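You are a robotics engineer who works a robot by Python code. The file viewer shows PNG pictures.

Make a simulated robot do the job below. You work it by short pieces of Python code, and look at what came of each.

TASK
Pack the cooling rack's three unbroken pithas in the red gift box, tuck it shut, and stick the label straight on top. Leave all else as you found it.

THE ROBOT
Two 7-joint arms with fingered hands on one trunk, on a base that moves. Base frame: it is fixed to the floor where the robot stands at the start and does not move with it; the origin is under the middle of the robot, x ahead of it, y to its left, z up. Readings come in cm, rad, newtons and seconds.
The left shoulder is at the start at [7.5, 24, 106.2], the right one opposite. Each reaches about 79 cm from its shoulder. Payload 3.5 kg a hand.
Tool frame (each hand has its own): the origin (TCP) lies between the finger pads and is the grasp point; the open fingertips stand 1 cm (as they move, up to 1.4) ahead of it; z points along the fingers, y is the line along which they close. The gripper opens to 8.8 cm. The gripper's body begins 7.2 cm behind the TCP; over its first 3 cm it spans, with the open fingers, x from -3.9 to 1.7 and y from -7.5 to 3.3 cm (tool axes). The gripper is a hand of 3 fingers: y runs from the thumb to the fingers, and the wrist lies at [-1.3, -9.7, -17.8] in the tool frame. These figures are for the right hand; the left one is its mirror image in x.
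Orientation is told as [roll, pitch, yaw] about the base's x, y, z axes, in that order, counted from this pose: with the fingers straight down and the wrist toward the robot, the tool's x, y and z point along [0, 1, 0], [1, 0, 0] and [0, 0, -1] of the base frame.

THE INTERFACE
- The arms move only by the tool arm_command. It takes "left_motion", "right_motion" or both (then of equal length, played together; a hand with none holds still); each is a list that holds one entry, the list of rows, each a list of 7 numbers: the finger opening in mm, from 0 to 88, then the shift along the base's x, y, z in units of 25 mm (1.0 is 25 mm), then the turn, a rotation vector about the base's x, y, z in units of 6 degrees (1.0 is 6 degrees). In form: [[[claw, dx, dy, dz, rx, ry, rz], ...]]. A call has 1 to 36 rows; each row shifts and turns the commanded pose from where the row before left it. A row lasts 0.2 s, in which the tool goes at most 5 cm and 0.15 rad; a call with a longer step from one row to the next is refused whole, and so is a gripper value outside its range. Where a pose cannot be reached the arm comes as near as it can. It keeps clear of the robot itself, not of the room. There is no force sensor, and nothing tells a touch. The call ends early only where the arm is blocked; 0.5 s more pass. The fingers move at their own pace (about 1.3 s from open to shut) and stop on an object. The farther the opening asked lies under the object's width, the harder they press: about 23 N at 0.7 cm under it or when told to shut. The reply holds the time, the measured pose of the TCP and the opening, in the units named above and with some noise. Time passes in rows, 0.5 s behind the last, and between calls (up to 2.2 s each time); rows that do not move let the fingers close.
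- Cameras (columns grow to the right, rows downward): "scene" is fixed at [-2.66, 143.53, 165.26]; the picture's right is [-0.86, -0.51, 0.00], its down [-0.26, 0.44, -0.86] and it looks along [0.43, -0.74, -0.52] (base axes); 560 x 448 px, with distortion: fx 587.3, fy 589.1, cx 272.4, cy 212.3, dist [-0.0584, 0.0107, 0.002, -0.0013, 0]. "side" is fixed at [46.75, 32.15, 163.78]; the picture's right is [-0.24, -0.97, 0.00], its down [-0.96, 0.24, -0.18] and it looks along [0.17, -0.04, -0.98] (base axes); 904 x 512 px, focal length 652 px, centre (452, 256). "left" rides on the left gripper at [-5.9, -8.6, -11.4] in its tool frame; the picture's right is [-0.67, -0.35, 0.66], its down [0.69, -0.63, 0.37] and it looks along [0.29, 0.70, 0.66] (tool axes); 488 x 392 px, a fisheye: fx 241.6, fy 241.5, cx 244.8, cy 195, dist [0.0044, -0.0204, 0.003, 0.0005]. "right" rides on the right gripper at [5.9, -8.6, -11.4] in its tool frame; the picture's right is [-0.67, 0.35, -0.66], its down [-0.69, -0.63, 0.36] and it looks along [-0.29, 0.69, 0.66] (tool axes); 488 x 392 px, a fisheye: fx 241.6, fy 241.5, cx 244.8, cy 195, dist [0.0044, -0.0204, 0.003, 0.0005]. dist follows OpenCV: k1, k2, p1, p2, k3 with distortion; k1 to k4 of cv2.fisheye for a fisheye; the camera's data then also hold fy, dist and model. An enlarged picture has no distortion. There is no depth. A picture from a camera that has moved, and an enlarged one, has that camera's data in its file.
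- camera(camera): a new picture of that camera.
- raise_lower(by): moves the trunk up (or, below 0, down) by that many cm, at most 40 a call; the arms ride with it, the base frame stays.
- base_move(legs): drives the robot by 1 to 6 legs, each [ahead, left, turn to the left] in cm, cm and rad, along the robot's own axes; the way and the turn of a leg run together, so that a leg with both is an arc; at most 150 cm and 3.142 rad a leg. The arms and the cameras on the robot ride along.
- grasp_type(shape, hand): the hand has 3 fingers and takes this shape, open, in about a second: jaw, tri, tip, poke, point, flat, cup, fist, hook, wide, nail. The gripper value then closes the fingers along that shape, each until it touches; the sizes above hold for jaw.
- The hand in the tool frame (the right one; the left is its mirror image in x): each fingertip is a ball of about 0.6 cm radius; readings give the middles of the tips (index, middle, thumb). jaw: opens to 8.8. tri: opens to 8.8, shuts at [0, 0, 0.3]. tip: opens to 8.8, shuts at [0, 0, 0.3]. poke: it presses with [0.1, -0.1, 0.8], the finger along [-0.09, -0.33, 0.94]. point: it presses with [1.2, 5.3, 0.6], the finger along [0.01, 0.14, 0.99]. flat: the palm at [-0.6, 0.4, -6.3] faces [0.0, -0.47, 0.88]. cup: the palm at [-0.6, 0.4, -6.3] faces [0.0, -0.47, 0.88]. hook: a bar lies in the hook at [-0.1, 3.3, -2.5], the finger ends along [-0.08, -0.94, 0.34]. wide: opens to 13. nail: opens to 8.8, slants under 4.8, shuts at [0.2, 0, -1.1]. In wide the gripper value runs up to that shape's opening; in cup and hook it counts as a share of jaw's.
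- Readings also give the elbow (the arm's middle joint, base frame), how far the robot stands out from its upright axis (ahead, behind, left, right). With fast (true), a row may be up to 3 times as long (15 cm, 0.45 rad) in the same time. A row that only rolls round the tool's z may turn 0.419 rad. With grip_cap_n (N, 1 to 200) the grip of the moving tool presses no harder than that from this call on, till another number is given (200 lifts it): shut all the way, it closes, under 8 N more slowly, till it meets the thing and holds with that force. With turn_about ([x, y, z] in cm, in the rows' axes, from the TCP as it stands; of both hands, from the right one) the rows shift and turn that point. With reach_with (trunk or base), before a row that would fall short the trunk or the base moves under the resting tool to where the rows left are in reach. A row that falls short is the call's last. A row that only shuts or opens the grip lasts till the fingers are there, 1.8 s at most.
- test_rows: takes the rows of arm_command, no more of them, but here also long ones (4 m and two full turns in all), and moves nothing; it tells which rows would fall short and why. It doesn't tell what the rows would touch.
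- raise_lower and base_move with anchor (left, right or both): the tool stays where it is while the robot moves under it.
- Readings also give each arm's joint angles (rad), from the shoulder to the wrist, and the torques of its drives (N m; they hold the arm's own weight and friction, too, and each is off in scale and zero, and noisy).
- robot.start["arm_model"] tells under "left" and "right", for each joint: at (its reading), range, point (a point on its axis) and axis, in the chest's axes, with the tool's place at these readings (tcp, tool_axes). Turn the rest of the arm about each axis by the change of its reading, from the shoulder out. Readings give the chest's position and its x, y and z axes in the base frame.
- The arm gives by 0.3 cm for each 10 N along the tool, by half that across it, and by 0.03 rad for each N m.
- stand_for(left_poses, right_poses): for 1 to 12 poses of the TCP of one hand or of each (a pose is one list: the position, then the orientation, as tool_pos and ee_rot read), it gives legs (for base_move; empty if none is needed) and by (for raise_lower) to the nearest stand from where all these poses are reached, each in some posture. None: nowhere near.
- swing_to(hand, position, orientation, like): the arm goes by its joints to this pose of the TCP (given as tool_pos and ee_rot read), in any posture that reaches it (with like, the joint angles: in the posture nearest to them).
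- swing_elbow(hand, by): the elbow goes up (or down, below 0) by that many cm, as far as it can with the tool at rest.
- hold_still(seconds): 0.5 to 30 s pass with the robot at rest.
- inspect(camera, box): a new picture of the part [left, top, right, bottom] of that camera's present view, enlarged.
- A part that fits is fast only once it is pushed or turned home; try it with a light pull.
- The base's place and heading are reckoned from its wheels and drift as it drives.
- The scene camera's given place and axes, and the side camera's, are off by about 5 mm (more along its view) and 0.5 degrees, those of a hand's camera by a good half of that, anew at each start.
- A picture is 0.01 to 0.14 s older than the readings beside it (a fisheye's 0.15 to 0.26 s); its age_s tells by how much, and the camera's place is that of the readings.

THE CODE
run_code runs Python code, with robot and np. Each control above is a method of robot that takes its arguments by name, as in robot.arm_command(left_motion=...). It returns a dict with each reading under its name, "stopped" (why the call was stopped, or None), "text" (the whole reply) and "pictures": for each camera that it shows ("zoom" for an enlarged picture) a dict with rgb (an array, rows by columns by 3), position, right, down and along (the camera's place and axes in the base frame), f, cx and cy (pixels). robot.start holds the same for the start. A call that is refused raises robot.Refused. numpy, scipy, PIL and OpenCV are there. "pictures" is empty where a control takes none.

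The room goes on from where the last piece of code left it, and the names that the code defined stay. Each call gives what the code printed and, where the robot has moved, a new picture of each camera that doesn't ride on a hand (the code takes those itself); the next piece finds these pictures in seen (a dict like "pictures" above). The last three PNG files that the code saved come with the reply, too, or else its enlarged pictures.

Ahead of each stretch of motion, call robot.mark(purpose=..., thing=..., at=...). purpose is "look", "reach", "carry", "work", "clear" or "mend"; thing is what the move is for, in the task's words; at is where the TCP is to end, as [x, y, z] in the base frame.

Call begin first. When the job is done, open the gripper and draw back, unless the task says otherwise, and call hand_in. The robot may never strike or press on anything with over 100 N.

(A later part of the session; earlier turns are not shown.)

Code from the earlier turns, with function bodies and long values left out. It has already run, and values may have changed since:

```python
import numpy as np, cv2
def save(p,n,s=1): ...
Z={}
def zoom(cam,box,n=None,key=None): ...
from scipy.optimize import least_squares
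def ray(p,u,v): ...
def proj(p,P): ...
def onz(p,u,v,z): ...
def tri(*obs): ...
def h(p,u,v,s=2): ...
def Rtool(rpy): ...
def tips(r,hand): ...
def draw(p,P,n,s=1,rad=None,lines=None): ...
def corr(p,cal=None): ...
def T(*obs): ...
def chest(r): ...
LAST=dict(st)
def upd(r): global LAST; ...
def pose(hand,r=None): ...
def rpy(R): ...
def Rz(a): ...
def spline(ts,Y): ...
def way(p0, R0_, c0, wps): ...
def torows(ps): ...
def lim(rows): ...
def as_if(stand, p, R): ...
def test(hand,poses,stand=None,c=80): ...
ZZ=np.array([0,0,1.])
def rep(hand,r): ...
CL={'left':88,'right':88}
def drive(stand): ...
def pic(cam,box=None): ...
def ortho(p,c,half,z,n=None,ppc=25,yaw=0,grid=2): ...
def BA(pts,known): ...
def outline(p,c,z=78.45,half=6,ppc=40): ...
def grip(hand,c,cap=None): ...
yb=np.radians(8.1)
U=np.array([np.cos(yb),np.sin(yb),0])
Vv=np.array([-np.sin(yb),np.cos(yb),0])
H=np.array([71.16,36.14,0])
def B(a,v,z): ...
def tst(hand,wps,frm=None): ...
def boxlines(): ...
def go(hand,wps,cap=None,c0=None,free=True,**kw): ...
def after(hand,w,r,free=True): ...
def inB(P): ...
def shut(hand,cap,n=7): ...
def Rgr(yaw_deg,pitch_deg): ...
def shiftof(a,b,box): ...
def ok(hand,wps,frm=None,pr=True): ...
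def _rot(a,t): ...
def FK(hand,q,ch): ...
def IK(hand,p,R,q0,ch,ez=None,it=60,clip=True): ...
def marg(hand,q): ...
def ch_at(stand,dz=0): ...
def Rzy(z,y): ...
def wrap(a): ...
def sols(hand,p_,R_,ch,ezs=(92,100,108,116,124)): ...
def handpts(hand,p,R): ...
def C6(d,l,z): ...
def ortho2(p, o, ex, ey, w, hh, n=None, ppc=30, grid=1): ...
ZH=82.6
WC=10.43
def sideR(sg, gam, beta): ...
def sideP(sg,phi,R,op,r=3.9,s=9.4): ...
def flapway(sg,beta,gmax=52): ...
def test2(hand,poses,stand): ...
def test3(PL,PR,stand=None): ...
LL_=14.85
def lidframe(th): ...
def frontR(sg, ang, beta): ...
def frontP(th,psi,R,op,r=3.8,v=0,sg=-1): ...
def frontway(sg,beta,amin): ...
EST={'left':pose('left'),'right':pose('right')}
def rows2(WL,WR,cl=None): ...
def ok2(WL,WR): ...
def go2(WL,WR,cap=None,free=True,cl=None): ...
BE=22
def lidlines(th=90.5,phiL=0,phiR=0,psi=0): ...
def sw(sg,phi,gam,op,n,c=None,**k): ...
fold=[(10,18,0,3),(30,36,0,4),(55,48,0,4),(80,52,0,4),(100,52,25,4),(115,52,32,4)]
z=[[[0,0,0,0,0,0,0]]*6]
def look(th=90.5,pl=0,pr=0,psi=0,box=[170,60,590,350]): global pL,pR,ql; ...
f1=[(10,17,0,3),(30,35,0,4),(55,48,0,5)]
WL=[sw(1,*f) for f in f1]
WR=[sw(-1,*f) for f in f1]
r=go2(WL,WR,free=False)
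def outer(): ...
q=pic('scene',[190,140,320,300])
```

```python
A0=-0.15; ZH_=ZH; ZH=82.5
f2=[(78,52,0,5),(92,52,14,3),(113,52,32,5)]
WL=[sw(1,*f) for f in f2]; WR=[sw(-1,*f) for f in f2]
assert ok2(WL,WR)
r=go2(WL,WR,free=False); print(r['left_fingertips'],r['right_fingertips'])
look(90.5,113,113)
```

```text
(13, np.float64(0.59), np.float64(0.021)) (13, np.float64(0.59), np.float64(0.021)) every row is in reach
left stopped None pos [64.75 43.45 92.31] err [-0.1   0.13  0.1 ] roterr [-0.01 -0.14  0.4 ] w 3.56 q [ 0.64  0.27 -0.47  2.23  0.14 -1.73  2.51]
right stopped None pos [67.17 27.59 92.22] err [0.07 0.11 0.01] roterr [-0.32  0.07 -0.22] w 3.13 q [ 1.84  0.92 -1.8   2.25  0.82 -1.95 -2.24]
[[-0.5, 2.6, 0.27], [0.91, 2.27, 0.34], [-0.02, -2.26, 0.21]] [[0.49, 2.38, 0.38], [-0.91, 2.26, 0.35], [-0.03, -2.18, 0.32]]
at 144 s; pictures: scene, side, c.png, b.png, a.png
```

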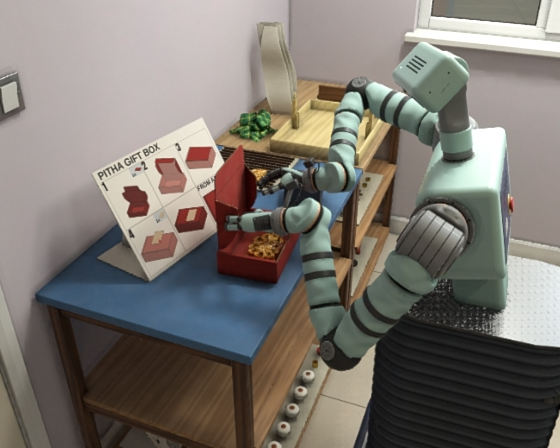

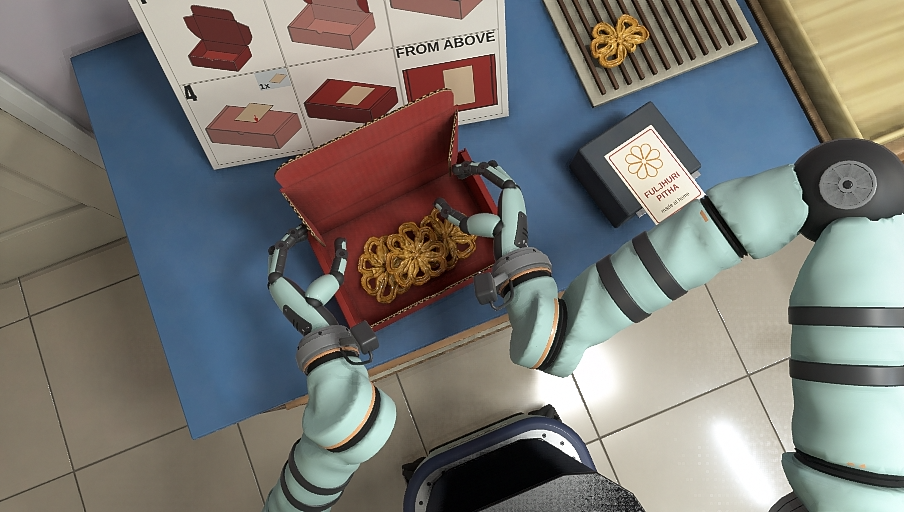

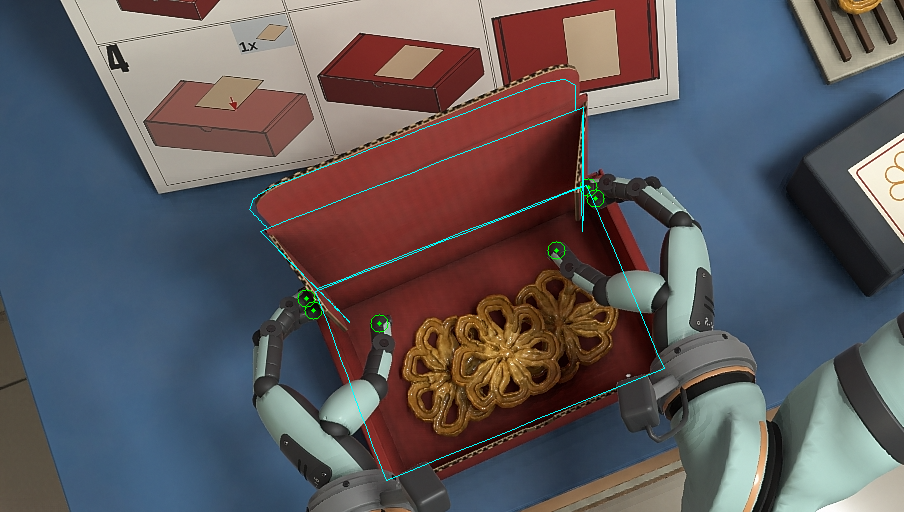

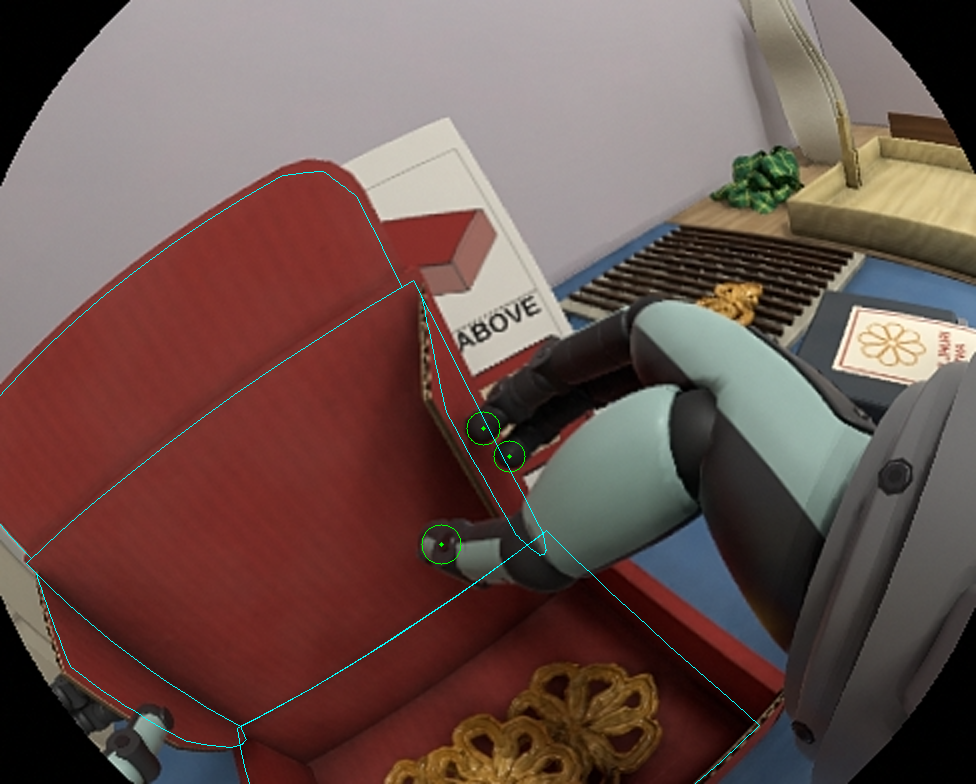

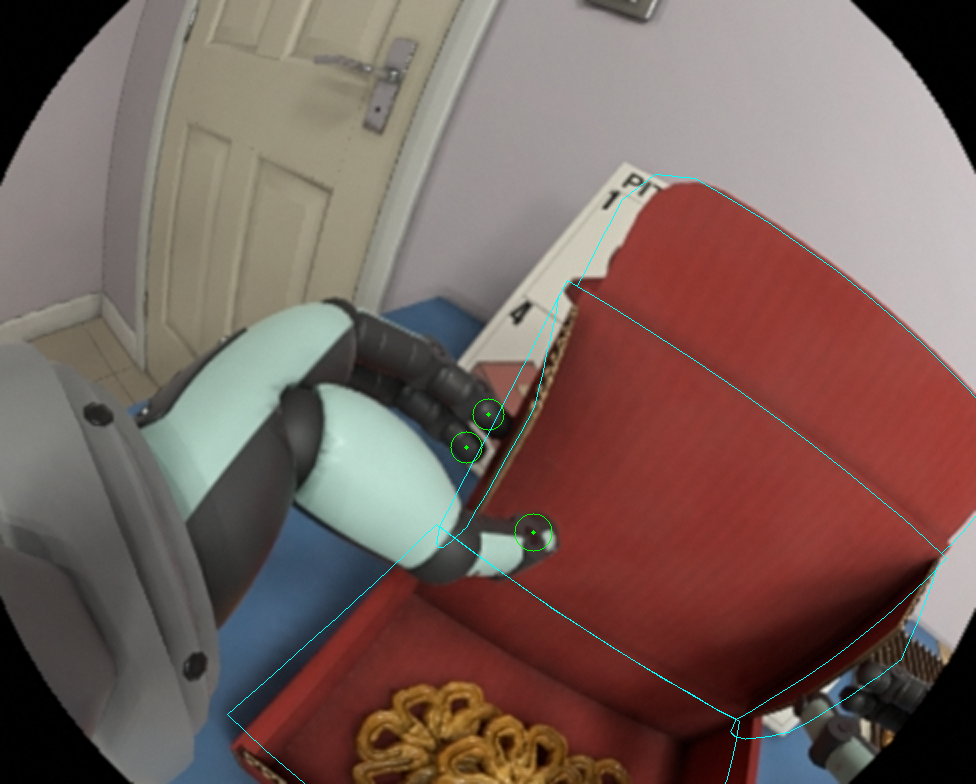

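```python
Zs={'side':ql,'R':pR,'L':pL}
def KP(x,name):
    hx,hy,yw,th,pl,pr,psi=x; u=np.array([np.cos(yw),np.sin(yw),0]); v=np.array([-np.sin(yw),np.cos(yw),0]); o=np.array([hx,hy,82.6])
    def lf(t): t=np.radians(t); return -u*np.cos(t)+ZZ*np.sin(t),u*np.sin(t)+ZZ*np.cos(t)
    es,no=lf(th); k=name[0]
    if k=='box': return o-name[1]*u+name[2]*v+[0,0,name[3]]
    if k=='lid': return o+name[1]*es+name[2]*v
    if k=='flap':
        sg,w,s=name[1:]; ph=np.radians(pl if sg>0 else pr); return o+sg*WC*v+w*(sg*v*np.cos(ph)-no*np.sin(ph))+s*es
    if k=='front': return o+LL_*es+name[2]*v+name[1]*lf(th-psi)[0]
OL=((0,0),(1.5,.4),(2.5,1.3),(3.5,2.6),(4.5,4.5),(5.37,6.4),(5.37,12.3),(0,14.2))
def mlines(x):
    Ls=[]
    def chain(c,close=False): c=[KP(x,k) for k in c]; c=c+c[:1] if close else c; Ls.extend(zip(c[:-1],c[1:]))
    chain([('box',a,v,0) for a,v in((-.1,11.55),(15.1,11.55),(15.1,-11.55),(-.1,-11.55))])
    chain([('box',-.1,11.55,0),('box',-.1,11.55,-6.2),('box',15.1,11.55,-6.2),('box',15.1,-11.55,-6.2),('box',15.1,-11.55,0)]); chain([('box',15.1,11.55,0),('box',15.1,11.55,-6.2)])
    chain([('lid',s,v) for s,v in((0,WC),(0,-WC),(LL_,-WC),(LL_,WC))],True)
    for sg in(1,-1): chain([('flap',sg,w,s) for w,s in OL])
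    chain([('front',r_,v) for v,r_ in((9.95,0),(9.95,3.7),(9.3,5.1),(8,5.65),(-8,5.65),(-9.3,5.1),(-9.95,3.7),(-9.95,0))])
    return Ls
def fit(x0,obs,free=range(7)):
    free=list(free); x0=np.array(x0,float); sc_=np.array([3,3,.2,40,60,60,60.])
    ob=[(corr(p),u,v,k) for (p,u,v),k in obs]
    def res(y):
        x=x0.copy(); x[free]=y; o=[]
        for q,u,v,k in ob:
            X=KP(x,k); o+=list((proj(q,X)[0]-[u,v])*np.linalg.norm(X-q['position'])/q['f'])
        return np.r_[o,.1*(x-x0)[free]/sc_[free]]
    s=least_squares(res,x0[free],loss='soft_l1',f_scale=.2); x=x0.copy(); x[free]=s.x
    print('fit hinge',x[:2],'yaw',round(np.degrees(x[2]),1),'lid,L,R,front',x[3:].round(1),'res',np.abs(s.fun[:2*len(ob)]).reshape(-1,2).max(1)); return x
def look(x,box=[170,60,590,350],scene=False):
    TT=np.vstack([tips(LAST,'left'),tips(LAST,'right')]); Ls=mlines(x) if x is not None else None
    global ql,pR,pL,qs
    ql=pic('side',box); pR=pic('right'); pL=pic('left'); qs=pic('scene',[190,140,320,300])
    if scene: draw(corr(qs),TT,'a.png',2,.6,Ls)
    else: draw(corr(pL),TT[:3],'a.png',2,.6,Ls)
    draw(corr(pR),TT[3:],'b.png',2,.6,Ls); draw(corr(ql),TT,'c.png',1,.6,Ls)
X=np.array([H[0],H[1],yb,90.5,110,115,0])
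X=fit(X,[((ql,597,172),('box',-.1,-11.55,0)),((ql,586,95),('lid',LL_,-WC)),((ql,272,232),('lid',LL_,WC)),(h(pR,426,402),('flap',-1,5.37,12.3)),(h(pL,232,747),('box',15.1,11.55,0)),(h(pL,563,289),('lid',LL_,WC)),(h(pL,539,408),('flap',1,5.37,12.3)),(h(pR,62,672),('flap',1,5.37,12.3)),(h(pR,789,690),('box',15.1,-11.55,0))],range(6))
```

```text
fit hinge [71.   35.67] yaw 11.0 lid,L,R,front [ 91.9 107.2 123.5   0. ] res [0.26 0.08 0.24 0.05 0.76 0.41 0.11 0.18 0.33]
at 144 s; pictures: none, as the robot has not moved
```

```python
def setframe(x):
    global H,yb,U,Vv
    H=np.array([x[0],x[1],0]); yb=x[2]; U=np.array([np.cos(yb),np.sin(yb),0]); Vv=np.array([-np.sin(yb),np.cos(yb),0])
RL0,RR0=EST['left'][1],EST['right'][1]
setframe(X); A0=-0.2; ZH=82.55
WL=[(sideP(1,95,RL0,32),RL0,32,3),(sideP(1,72,RL0,32),RL0,32,4)]; WR=[(sideP(-1,100,RR0,32),RR0,32,3),(sideP(-1,72,RR0,32),RR0,32,4)]
assert ok2(WL,WR)
r=go2(WL,WR); print(r['left_fingertips'],r['right_fingertips'])
X2=X.copy(); X2[4:6]=80; look(X2)
```

```text
(7, np.float64(0.53), np.float64(0.0)) (7, np.float64(0.63), np.float64(0.0)) every row is in reach
left stopped None pos [64.15 45.22 92.28] err [ 0.   -0.16  0.02] roterr [ 0.07  0.01 -0.05] w 3.31 q [ 0.61  0.31 -0.43  2.28  0.19 -1.71  2.49]
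right stopped None pos [68.41 24.43 92.24] err [ 0.02  0.14 -0.02] roterr [-0.11  0.03 -0.16] w 3.08 q [ 1.84  1.03 -1.85  2.27  0.71 -1.81 -2.31]
[[-0.42, 2.08, 0.28], [0.89, 2.18, 0.36], [-0.02, -2.26, 0.21]] [[0.56, 2.22, 0.43], [-0.91, 2.26, 0.35], [-0.05, -2.31, 0.32]]
at 146 s; pictures: scene, side, a.png, b.png, c.png
```

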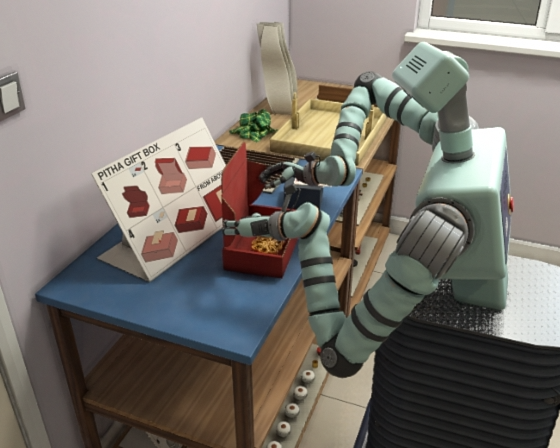

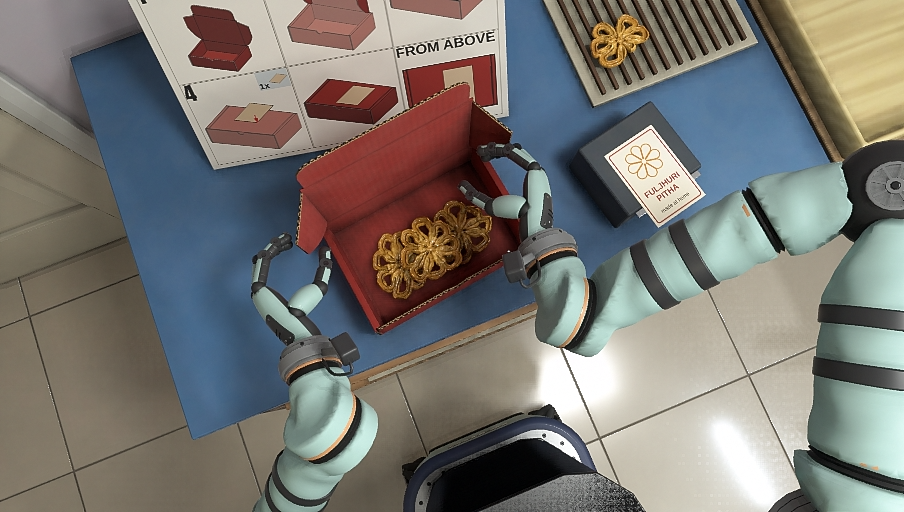

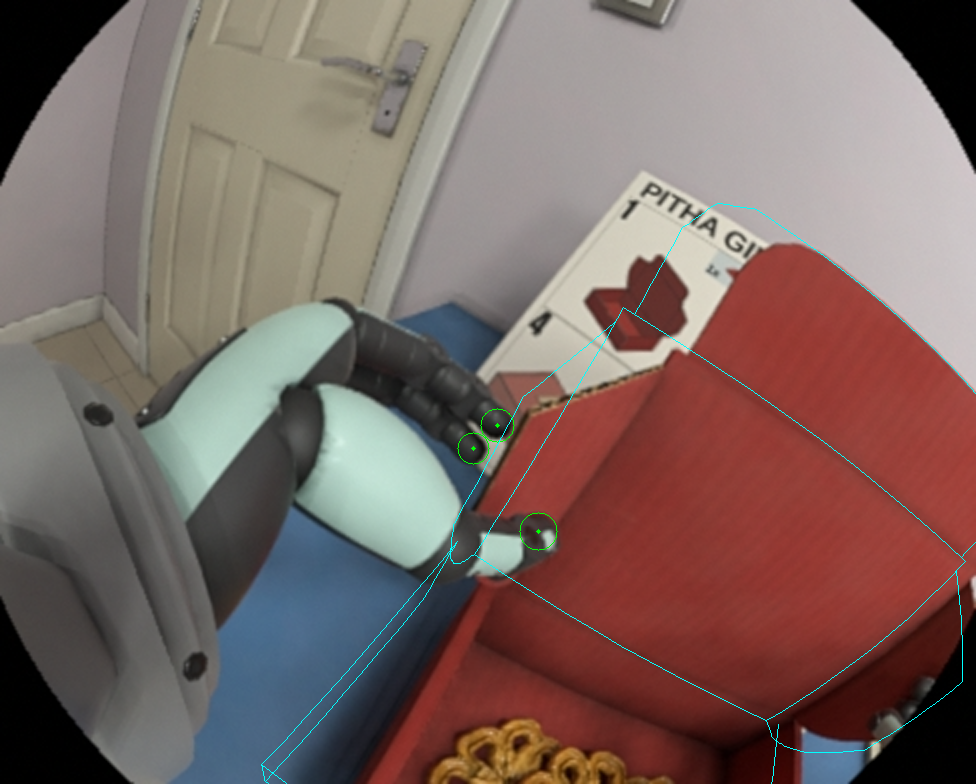

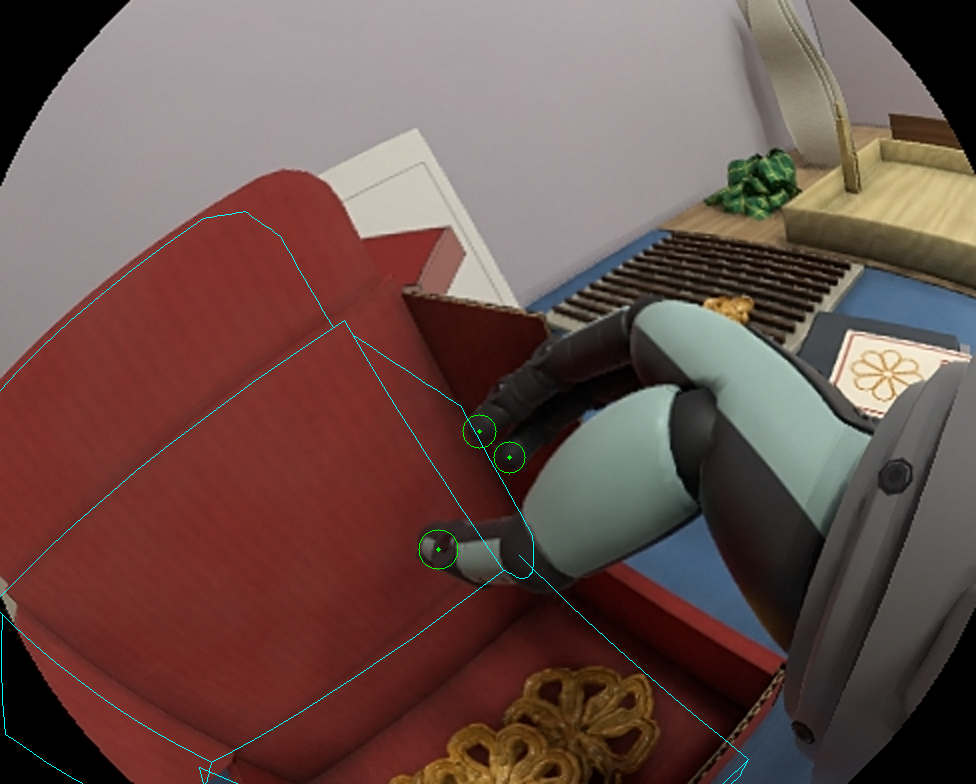

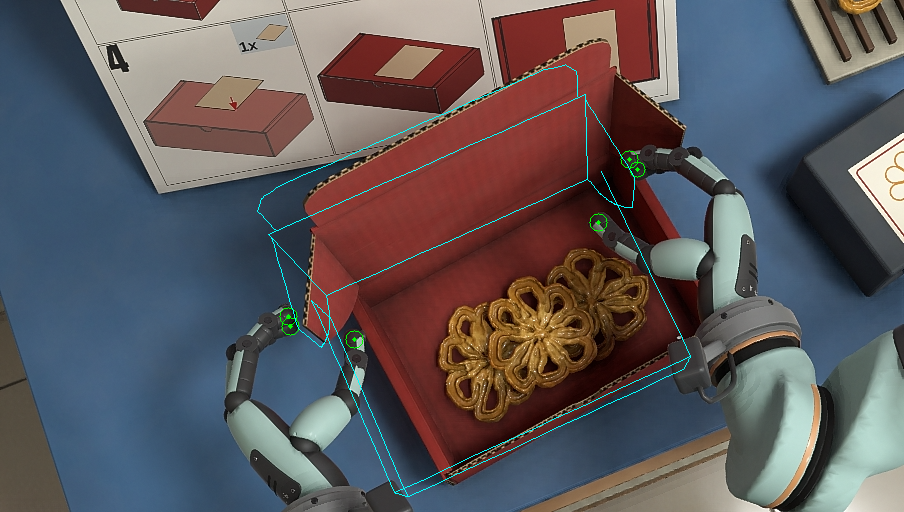

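```python
save(qs,'a.png',2); save(pic('side',[230,70,540,350]),'b.png'); q2=pic('side',[230,70,540,350])
X=fit(X,[((ql,453,484),('box',15.1,11.55,0)),((ql,615,68),('lid',LL_,-WC)),((ql,312,229),('lid',LL_,WC)),((ql,684,126),('flap',-1,5.37,12.3)),((ql,305,328),('flap',1,5.37,12.3)),(h(pR,548,318),('flap',-1,5.37,12.3)),(h(pL,526,413),('flap',1,5.37,12.3)),(h(pL,675,353),('lid',LL_,WC)),(h(pR,404,274),('lid',LL_,-WC))],range(6))
draw(corr(ql),tips(LAST,'right'),'c.png',1,.6,mlines(X)); draw(corr(qs),tips(LAST,'right'),'a.png',2,.6,mlines(X))
```

```text
fit hinge [71.3  33.15] yaw 16.1 lid,L,R,front [92.  50.1 63.1  0. ] res [0.05 0.06 0.2  0.19 0.02 0.11 0.18 0.14 0.38]
at 146 s; pictures: b.png, c.png, a.png
```

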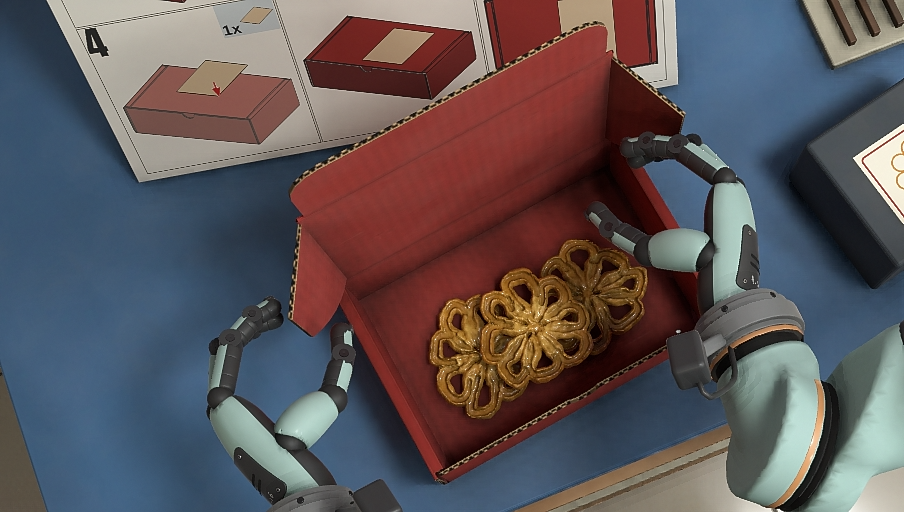

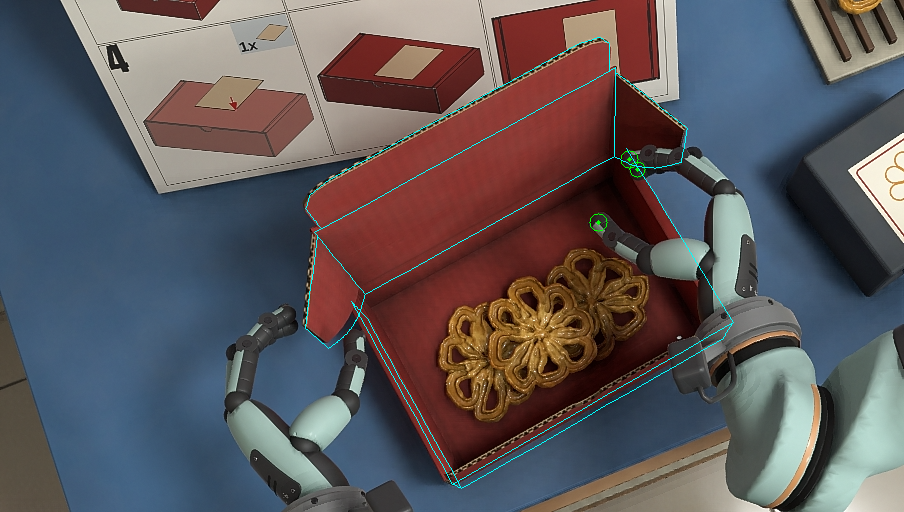

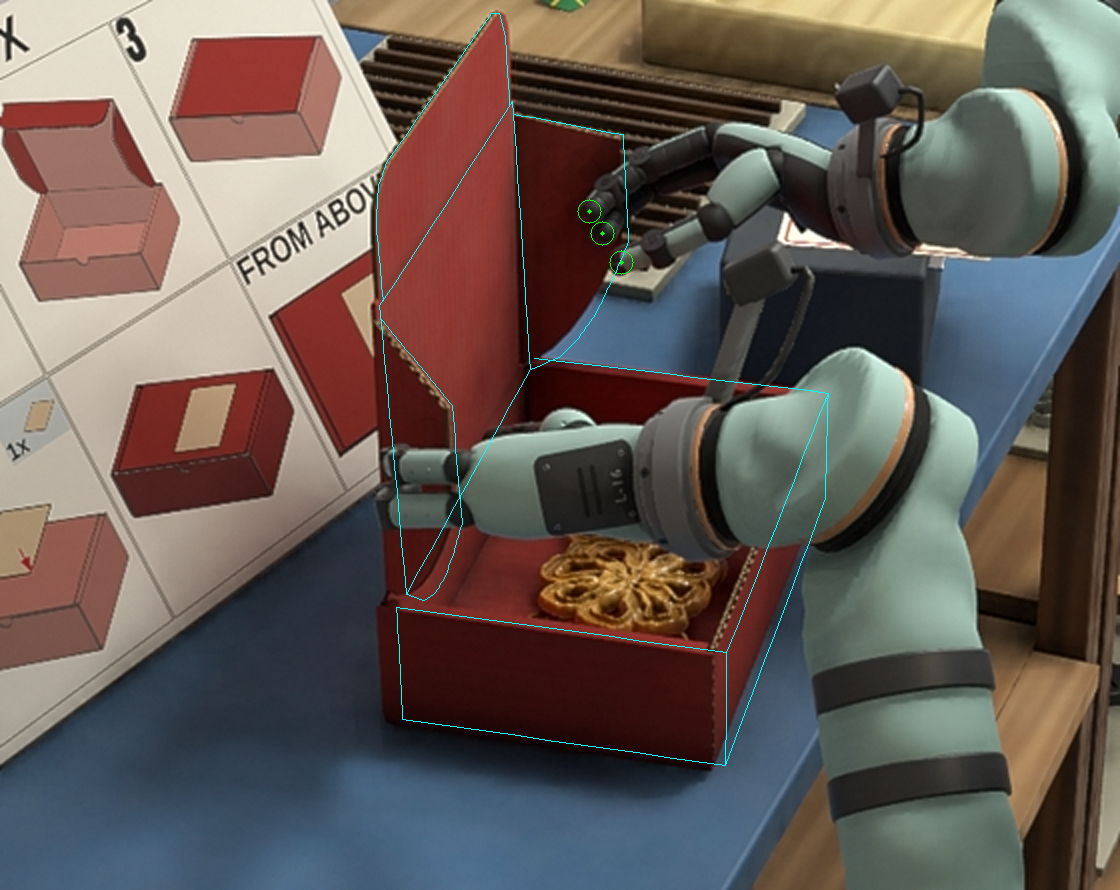

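```python
X=fit(X,[((ql,453,484),('box',15.1,11.55,0)),((ql,615,68),('lid',LL_,-WC)),((ql,312,229),('lid',LL_,WC)),((ql,684,126),('flap',-1,5.37,12.3)),((ql,305,328),('flap',1,5.37,12.3)),(h(pR,548,318),('flap',-1,5.37,12.3)),(h(pL,526,413),('flap',1,5.37,12.3)),(h(pL,675,353),('lid',LL_,WC)),
 (h(qs,714,650),('box',15.1,11.55,0)),(h(qs,710,770),('box',15.1,11.55,-6.2)),(h(qs,386,719),('box',-.25,11.55,-6.2)),(h(qs,379,605),('box',-.25,11.55,0)),(h(qs,622,134),('flap',-1,5.37,12.3)),(h(qs,449,406),('flap',1,5.37,12.3)),(h(qs,375,305),('lid',LL_,WC)),((q2,342,289),('box',-.25,11.55,0))],range(6))
setframe(X); ZH=82.6
for hd in('left','right'): print(hd,inB(tips(LAST,hd)))
def sq(sg,p_,qth,dist,gam,n,c=None,s=9.3,beta=22):
    # thumb ball at p_ outside the crease and qth in front of the lid; dist: from thumb ball to finger balls
    R=sideR(sg,gam,beta); th=B(qth,sg*(WC+p_),ZH+s)
    return (th-R@np.array([0,-dist/2,.28]),R,(dist-1.2)*10 if c is None else c,n)
def mv(hand,dp,n,c=None,R=None):
    return (EST[hand][0]+dp,EST[hand][1] if R is None else R,CL[hand] if c is None else c,n)
WL=[mv('left',-2.2*U+1.5*Vv,3,33),sq(1,6.0,7.0,4.6,22,4),sq(1,6.3,3.0,4.6,3,5)]
WR=[mv('right',-3.6*U-0.3*Vv,3,33),sq(-1,3.6,10.3,4.6,30,4),sq(-1,5.3,3.6,4.6,3,5)]
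push=lambda sg:[sq(sg,3.2 if sg>0 else 2.7,2.75 if sg>0 else 3.1,4.6,0,4),sq(sg,.75,3.55,4.6,0,4),sq(sg,-2.3,3.6,4.6,0,5),sq(sg,-3.1,2.5,3.4,0,4)]
ok2(WL+push(1),WR+push(-1))
for hd,sg,W in(('left',1,WL),('right',-1,WR)):
    print(hd); 
    for a in way(*EST[hd],33,W)[1:]:
        t=inB(a[0]+np.array([[0,2.3,.3],[0,-2.3,.3],[0,3.2,-2.5]])@a[1].T); print(np.c_[sg*t[:,1]-WC,t[:,0]].round(1).tolist())
```

```text
fit hinge [71.65 33.33] yaw 15.8 lid,L,R,front [90.7 51.5 61.1  0. ] res [0.43 0.03 0.14 0.18 0.06 0.1  0.17 0.13 0.12 0.21 0.15 0.18 0.08 0.04 0.06 0.65]
left [[ 2.2  14.64 92.57]
 [ 2.42 15.01 91.32]
 [ 5.46 11.76 92.22]]
right [[ 3.89 -9.29 92.6 ]
 [ 4.41 -9.65 91.27]
 [ 6.45 -5.55 92.07]]
(29, np.float64(1.26), np.float64(0.129)) (29, np.float64(2.41), np.float64(0.171)) every row is in reach
left
[[4.9, 2.7], [1.7, 6.0], [7.4, 3.9]]
[[5.5, 3.8], [2.3, 7.1], [8.0, 5.0]]
[[6.1, 4.3], [2.8, 7.6], [8.5, 5.5]]
[[6.5, 4.1], [3.5, 7.5], [9.1, 5.1]]
[[7.1, 3.6], [4.4, 7.4], [9.7, 4.4]]
[[7.5, 3.1], [5.4, 7.2], [10.2, 3.5]]
[[7.7, 2.7], [6.0, 7.0], [10.5, 2.9]]
[[7.6, 2.1], [6.2, 6.5], [10.3, 2.0]]
[[7.3, 1.0], [6.3, 5.5], [10.0, 0.6]]
[[6.9, -0.2], [6.3, 4.3], [9.6, -0.8]]
[[6.6, -1.2], [6.3, 3.4], [9.3, -1.9]]
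[[6.5, -1.6], [6.3, 3.0], [9.2, -2.4]]
right
[[-0.9, 5.1], [-4.9, 7.4], [1.2, 6.9]]
[[-0.9, 6.8], [-4.9, 9.1], [1.2, 8.5]]
[[-0.5, 7.8], [-4.5, 10.1], [1.6, 9.6]]
[[0.9, 7.8], [-3.0, 10.4], [3.0, 9.5]]
[[3.0, 7.6], [-0.4, 10.7], [5.4, 8.9]]
[[5.0, 7.1], [2.2, 10.7], [7.6, 8.0]]
[[5.9, 6.3], [3.6, 10.3], [8.6, 6.8]]
[[5.9, 4.9], [4.0, 9.1], [8.6, 5.1]]
[[5.8, 3.0], [4.5, 7.4], [8.5, 2.9]]
[[5.7, 1.1], [4.9, 5.6], [8.4, 0.6]]
[[5.6, -0.4], [5.2, 4.2], [8.2, -1.1]]
[[5.5, -1.0], [5.3, 3.6], [8.2, -1.8]]
at 146 s; pictures: scene, side
```

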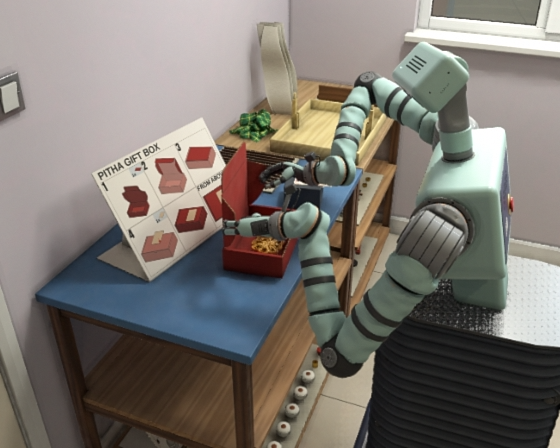

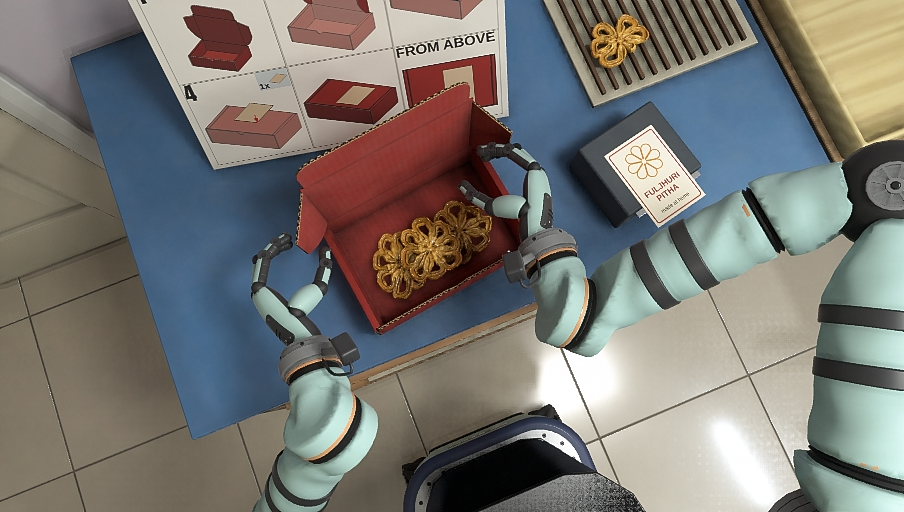

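```python
robot.mark(purpose='reach',thing='side flaps of the red gift box, to crease them further',at=list(sq(-1,5.3,3.4,4.6,3,6)[0]))
WL=[mv('left',-2.2*U+1.5*Vv,3,33),sq(1,6.0,7.0,4.6,24,4),sq(1,5.8,2.9,4.6,3,6)]
WR=[mv('right',-3.6*U-0.3*Vv,3,33),sq(-1,3.4,10.3,4.6,34,4),sq(-1,5.1,3.3,4.6,3,6)]
assert ok2(WL+push(1),WR+push(-1))
r=go2(WL,WR); look(X)
for hd in('left','right'): print(hd,inB(tips(LAST,hd)))
```

```text
(30, np.float64(1.26), np.float64(0.117)) (30, np.float64(2.39), np.float64(0.148)) every row is in reach
left stopped None pos [66.52 49.21 92.07] err [-0.02  0.07  0.07] roterr [ 0.21 -0.11  0.2 ] w 3.38 q [ 0.72  1.02 -0.43  1.97  1.13 -0.64  1.67]
right stopped None pos [74.82 17.79 92.04] err [-0.17  0.05  0.04] roterr [ 0.05  0.36 -0.04] w 3.26 q [ 1.85  1.28 -2.06  1.53 -2.19 -0.63 -0.77]
left [[-1.6  16.34 92.41]
 [-1.71 16.92 91.15]
 [ 2.86 16.35 92.  ]]
right [[ -1.15 -15.39  92.29]
 [ -1.15 -15.98  91.05]
 [  3.46 -15.41  91.89]]
at 149 s; pictures: scene, side, a.png, b.png, c.png
```

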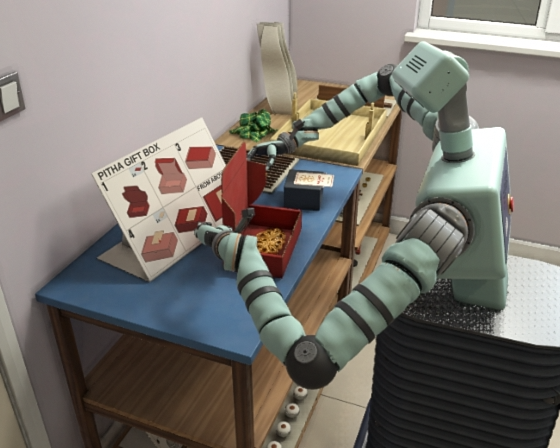

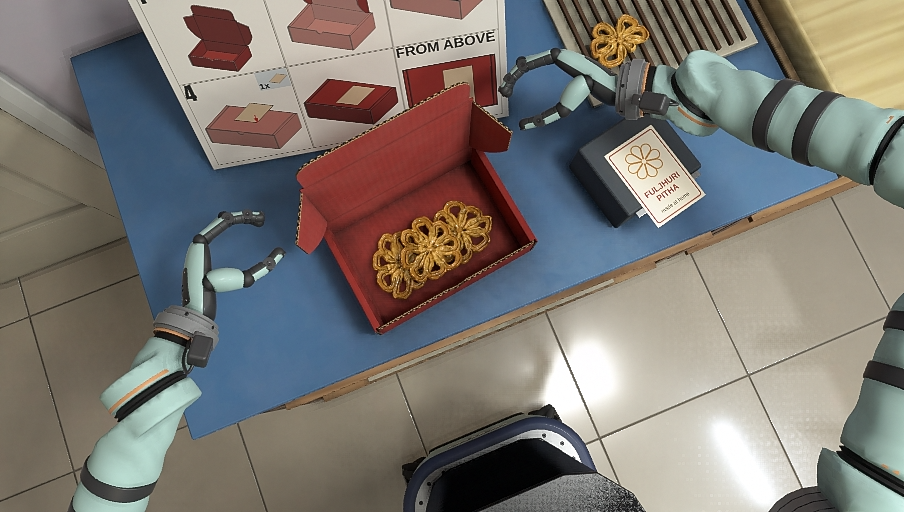

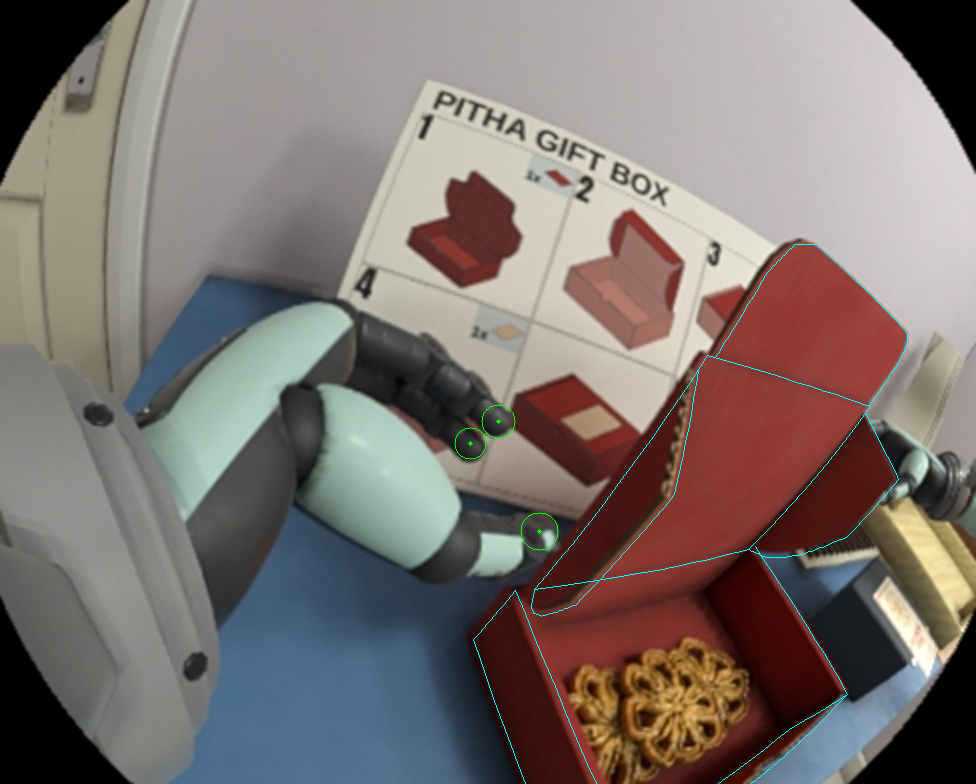

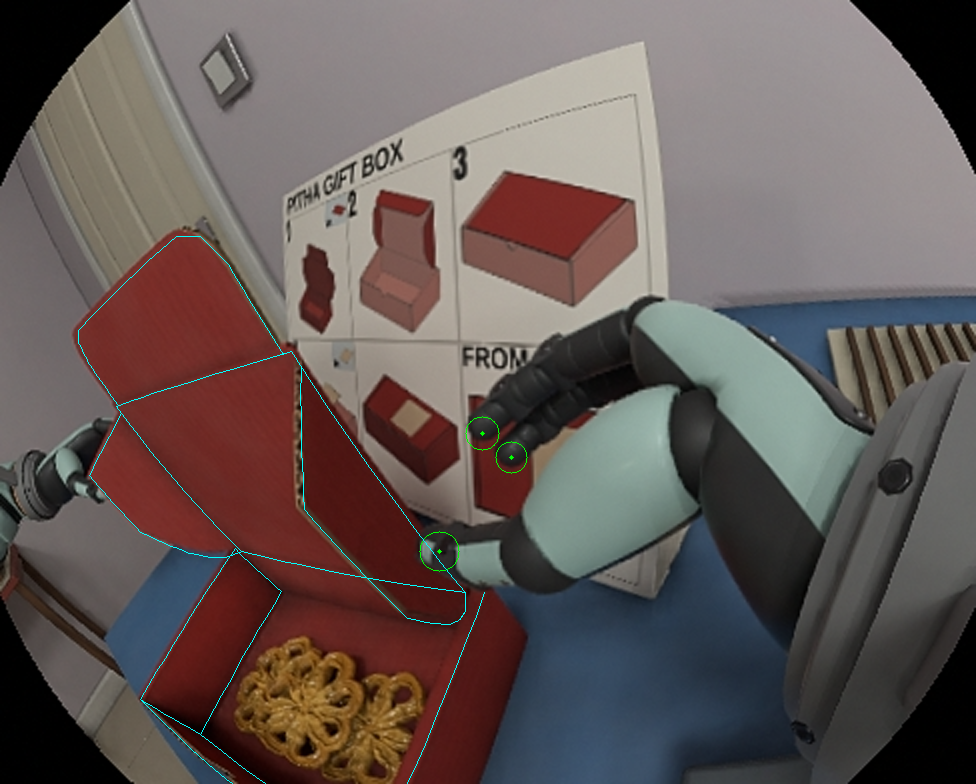

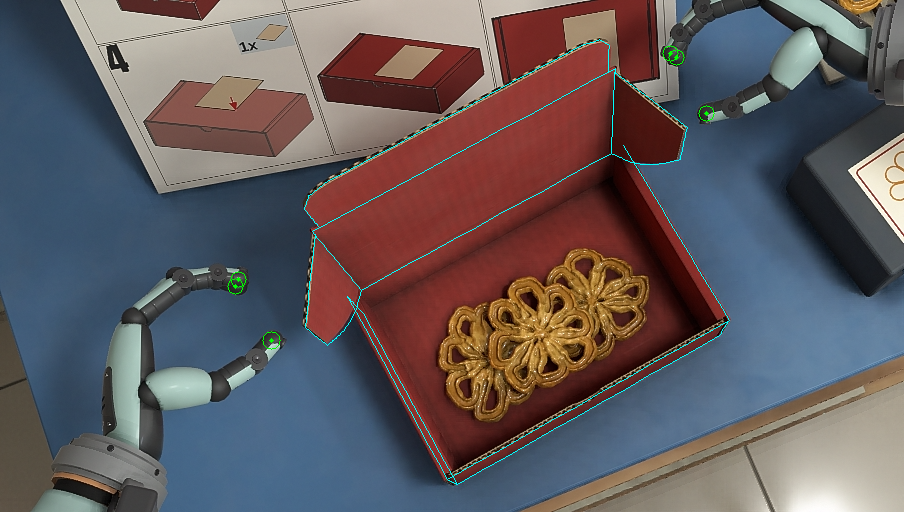

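```python
robot.mark(purpose='work',thing='crease the side flaps of the red gift box',at=list(sq(-1,-3.1,2.5,3.4,0,4)[0]))
WL=[sq(1,3.3,2.75,5.6,0,4),sq(1,2.2,3.55,6.0,0,2),sq(1,.75,4.05,6.0,0,3),sq(1,-.8,4.05,5.7,0,4)]
WR=[sq(-1,2.8,3.2,5.6,0,4),sq(-1,1.9,3.7,6.0,0,2),sq(-1,.65,4.05,6.0,0,3),sq(-1,-.8,4.05,5.7,0,4)]
assert ok2(WL,WR)
r=go2(WL,WR,free=False); X2=X.copy(); X2[4:6]=111; look(X2)
for hd in('left','right'): print(hd,inB(tips(LAST,hd)))
```

```text
(13, np.float64(0.91), np.float64(0.018)) (13, np.float64(0.82), np.float64(0.018)) every row is in reach
left stopped None pos [67.79 42.46 92.16] err [-0.02 -0.06  0.16] roterr [0.19 0.12 0.34] w 4.47 q [ 0.83  0.84 -0.5   1.95  1.02 -0.76  1.76]
right stopped None pos [73.32 23.43 91.99] err [ 0.14 -0.05 -0.01] roterr [ 0.22  0.3  -0.18] w 4.54 q [ 1.83  1.2  -1.98  1.6  -2.15 -0.51 -0.87]
left [[-1.55  9.4  92.61]
 [-1.7   9.96 91.21]
 [ 4.26  9.72 91.95]]
right [[ -1.78  -9.47  92.32]
 [ -1.83 -10.04  91.02]
 [  3.99  -9.76  91.9 ]]
at 152 s; pictures: scene, side, a.png, b.png, c.png
```

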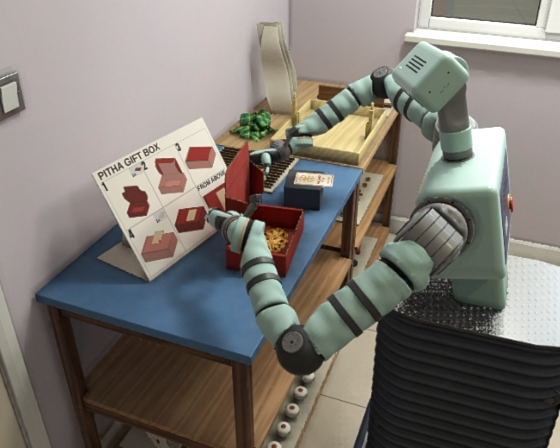

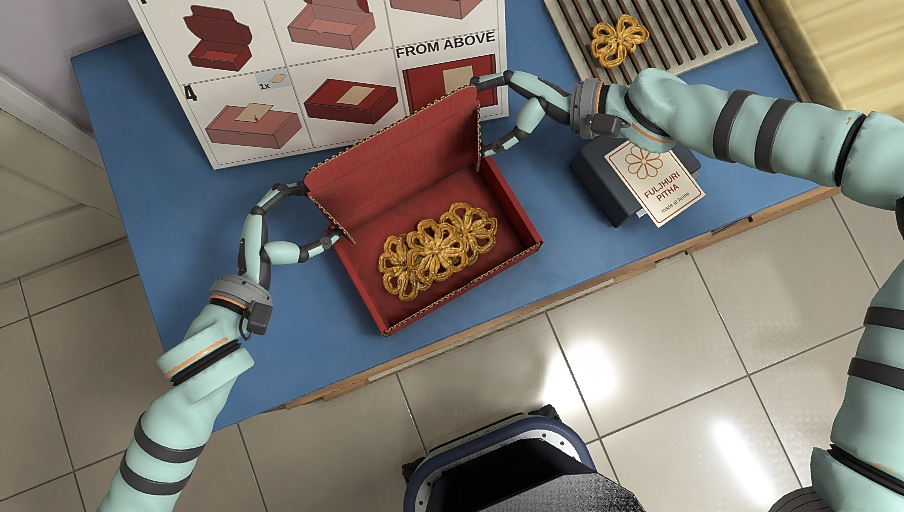

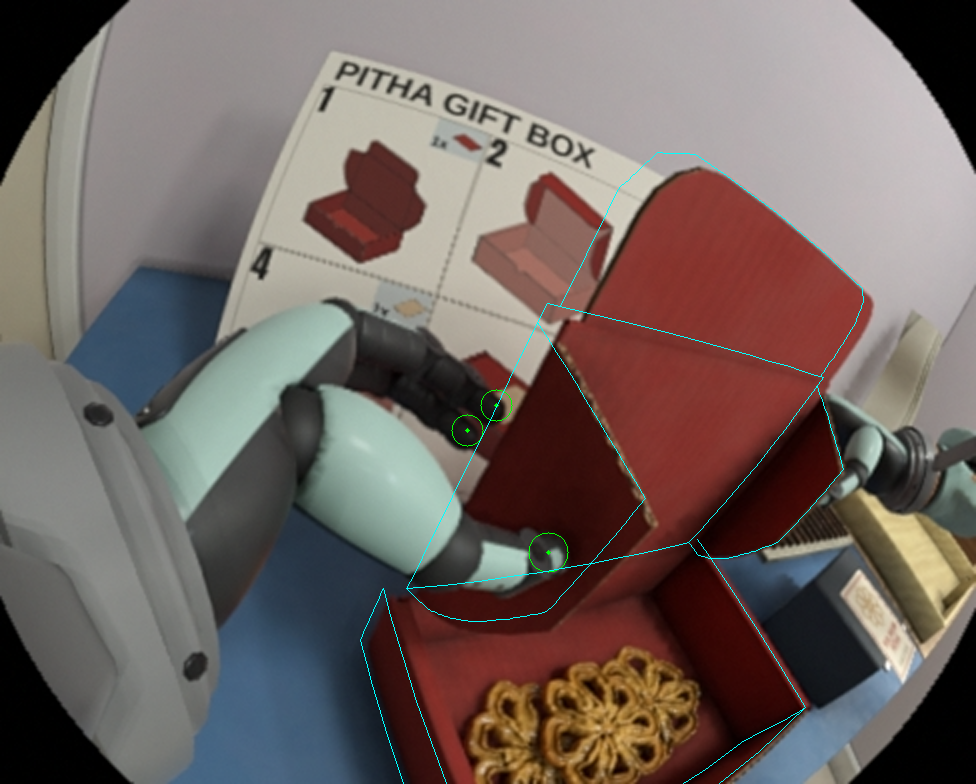

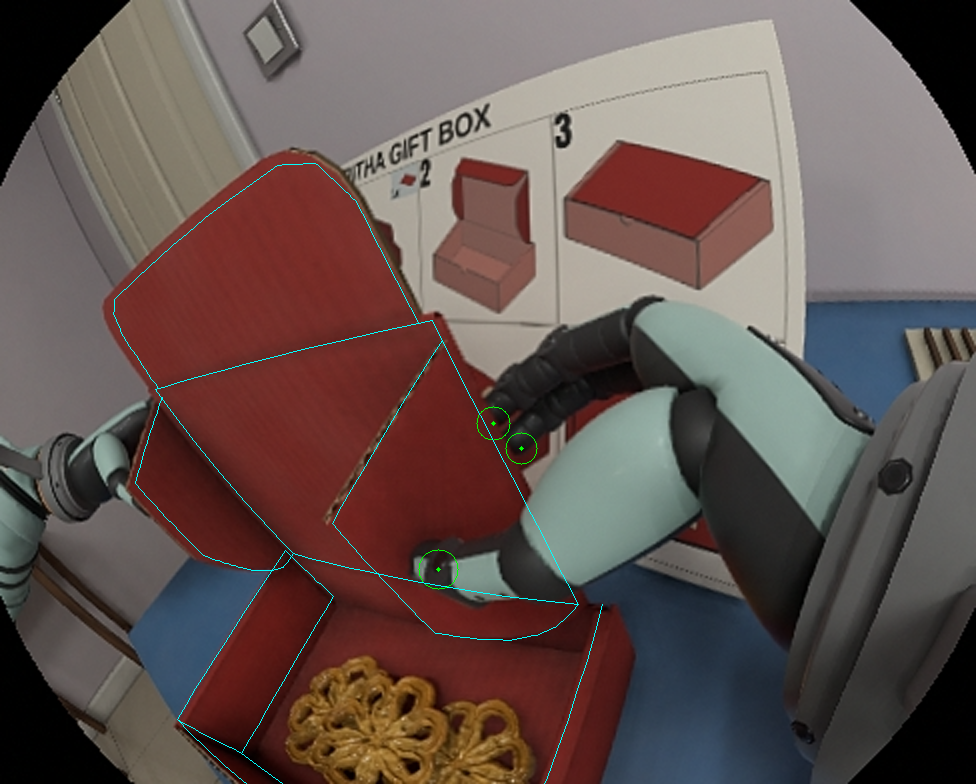

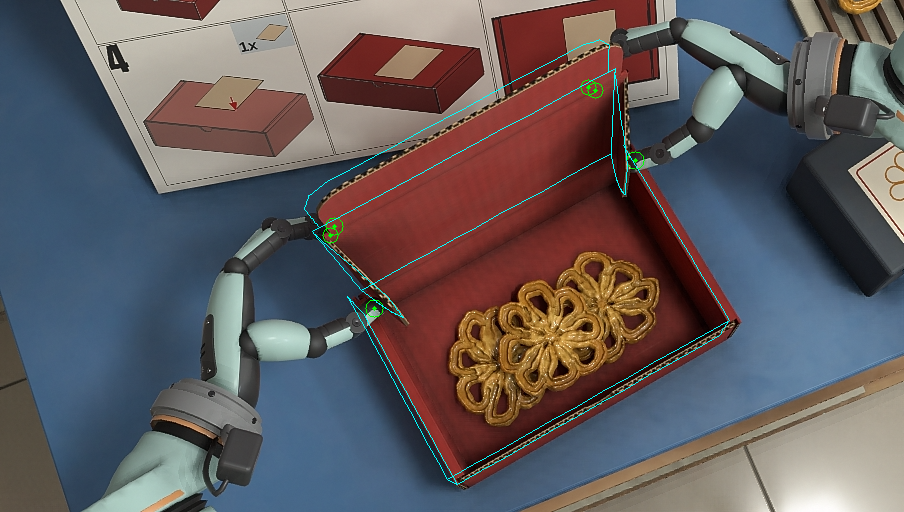

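```python
X=fit(X2,[((ql,465,488),('box',15.1,11.55,0)),((ql,738,322),('box',15.1,-11.55,0)),((ql,627,73),('lid',LL_,-WC)),((ql,408,323),('flap',1,5.37,12.3)),(h(pR,326,521),('flap',-1,5.37,12.3)),(h(pL,655,526),('flap',1,5.37,12.3)),(h(pL,566,321),('lid',LL_,WC)),(h(pR,438,315),('lid',LL_,-WC))],range(6))
setframe(X)
for hd in('left','right'): print(hd,inB(tips(LAST,hd)))
RLh,RRh=EST['left'][1],EST['right'][1]
def sq2(sg,p_,qth,dist,n,c=None,s=9.35):
    R=RLh if sg>0 else RRh; th=B(qth,sg*(WC+p_),ZH+s)
    return (th-R@np.array([0,-dist/2,.28]),R,(dist-1.2)*10 if c is None else c,n)
WL=[sq2(1,-1.9,3.55,4.6,5),sq2(1,-3.0,2.6,3.6,6)]; WR=[sq2(-1,-2.0,3.5,4.6,5),sq2(-1,-3.0,2.6,3.6,6)]
assert ok2(WL,WR)
r=go2(WL,WR,free=False); X2=X.copy(); X2[4:6]=150; look(X2)
for hd in('left','right'): print(hd,inB(tips(LAST,hd)))
```

```text
fit hinge [70.95 32.72] yaw 17.1 lid,L,R,front [ 91.4 101.5 120.5   0. ] res [0.09 0.26 0.23 1.05 0.15 0.16 0.18 0.28]
left [[-2.61  9.74 92.61]
 [-2.77 10.3  91.21]
 [ 3.19 10.2  91.95]]
right [[-2.4  -9.14 92.32]
 [-2.44 -9.7  91.02]
 [ 3.37 -9.29 91.9 ]]
(11, np.float64(0.52), np.float64(0.0)) (11, np.float64(0.27), np.float64(0.0)) every row is in reach
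left stopped None pos [67.82 39.79 92.02] err [-0.12 -0.   -0.03] roterr [ 0.12 -0.03  0.34] w 2.51 q [ 0.85  0.76 -0.52  1.95  0.94 -0.83  1.83]
right stopped None pos [72.58 24.88 92.15] err [ 0.13 -0.21  0.1 ] roterr [ 0.22  0.3  -0.29] w 2.32 q [ 1.82  1.2  -1.94  1.64 -2.13 -0.44 -0.94]
left [[-0.88  7.24 92.36]
 [-0.99  7.71 91.1 ]
 [ 2.63  7.56 91.81]]
right [[-0.82 -7.44 92.55]
 [-1.04 -8.08 91.16]
 [ 2.14 -7.83 91.98]]
at 155 s; pictures: scene, side, a.png, b.png, c.png
```

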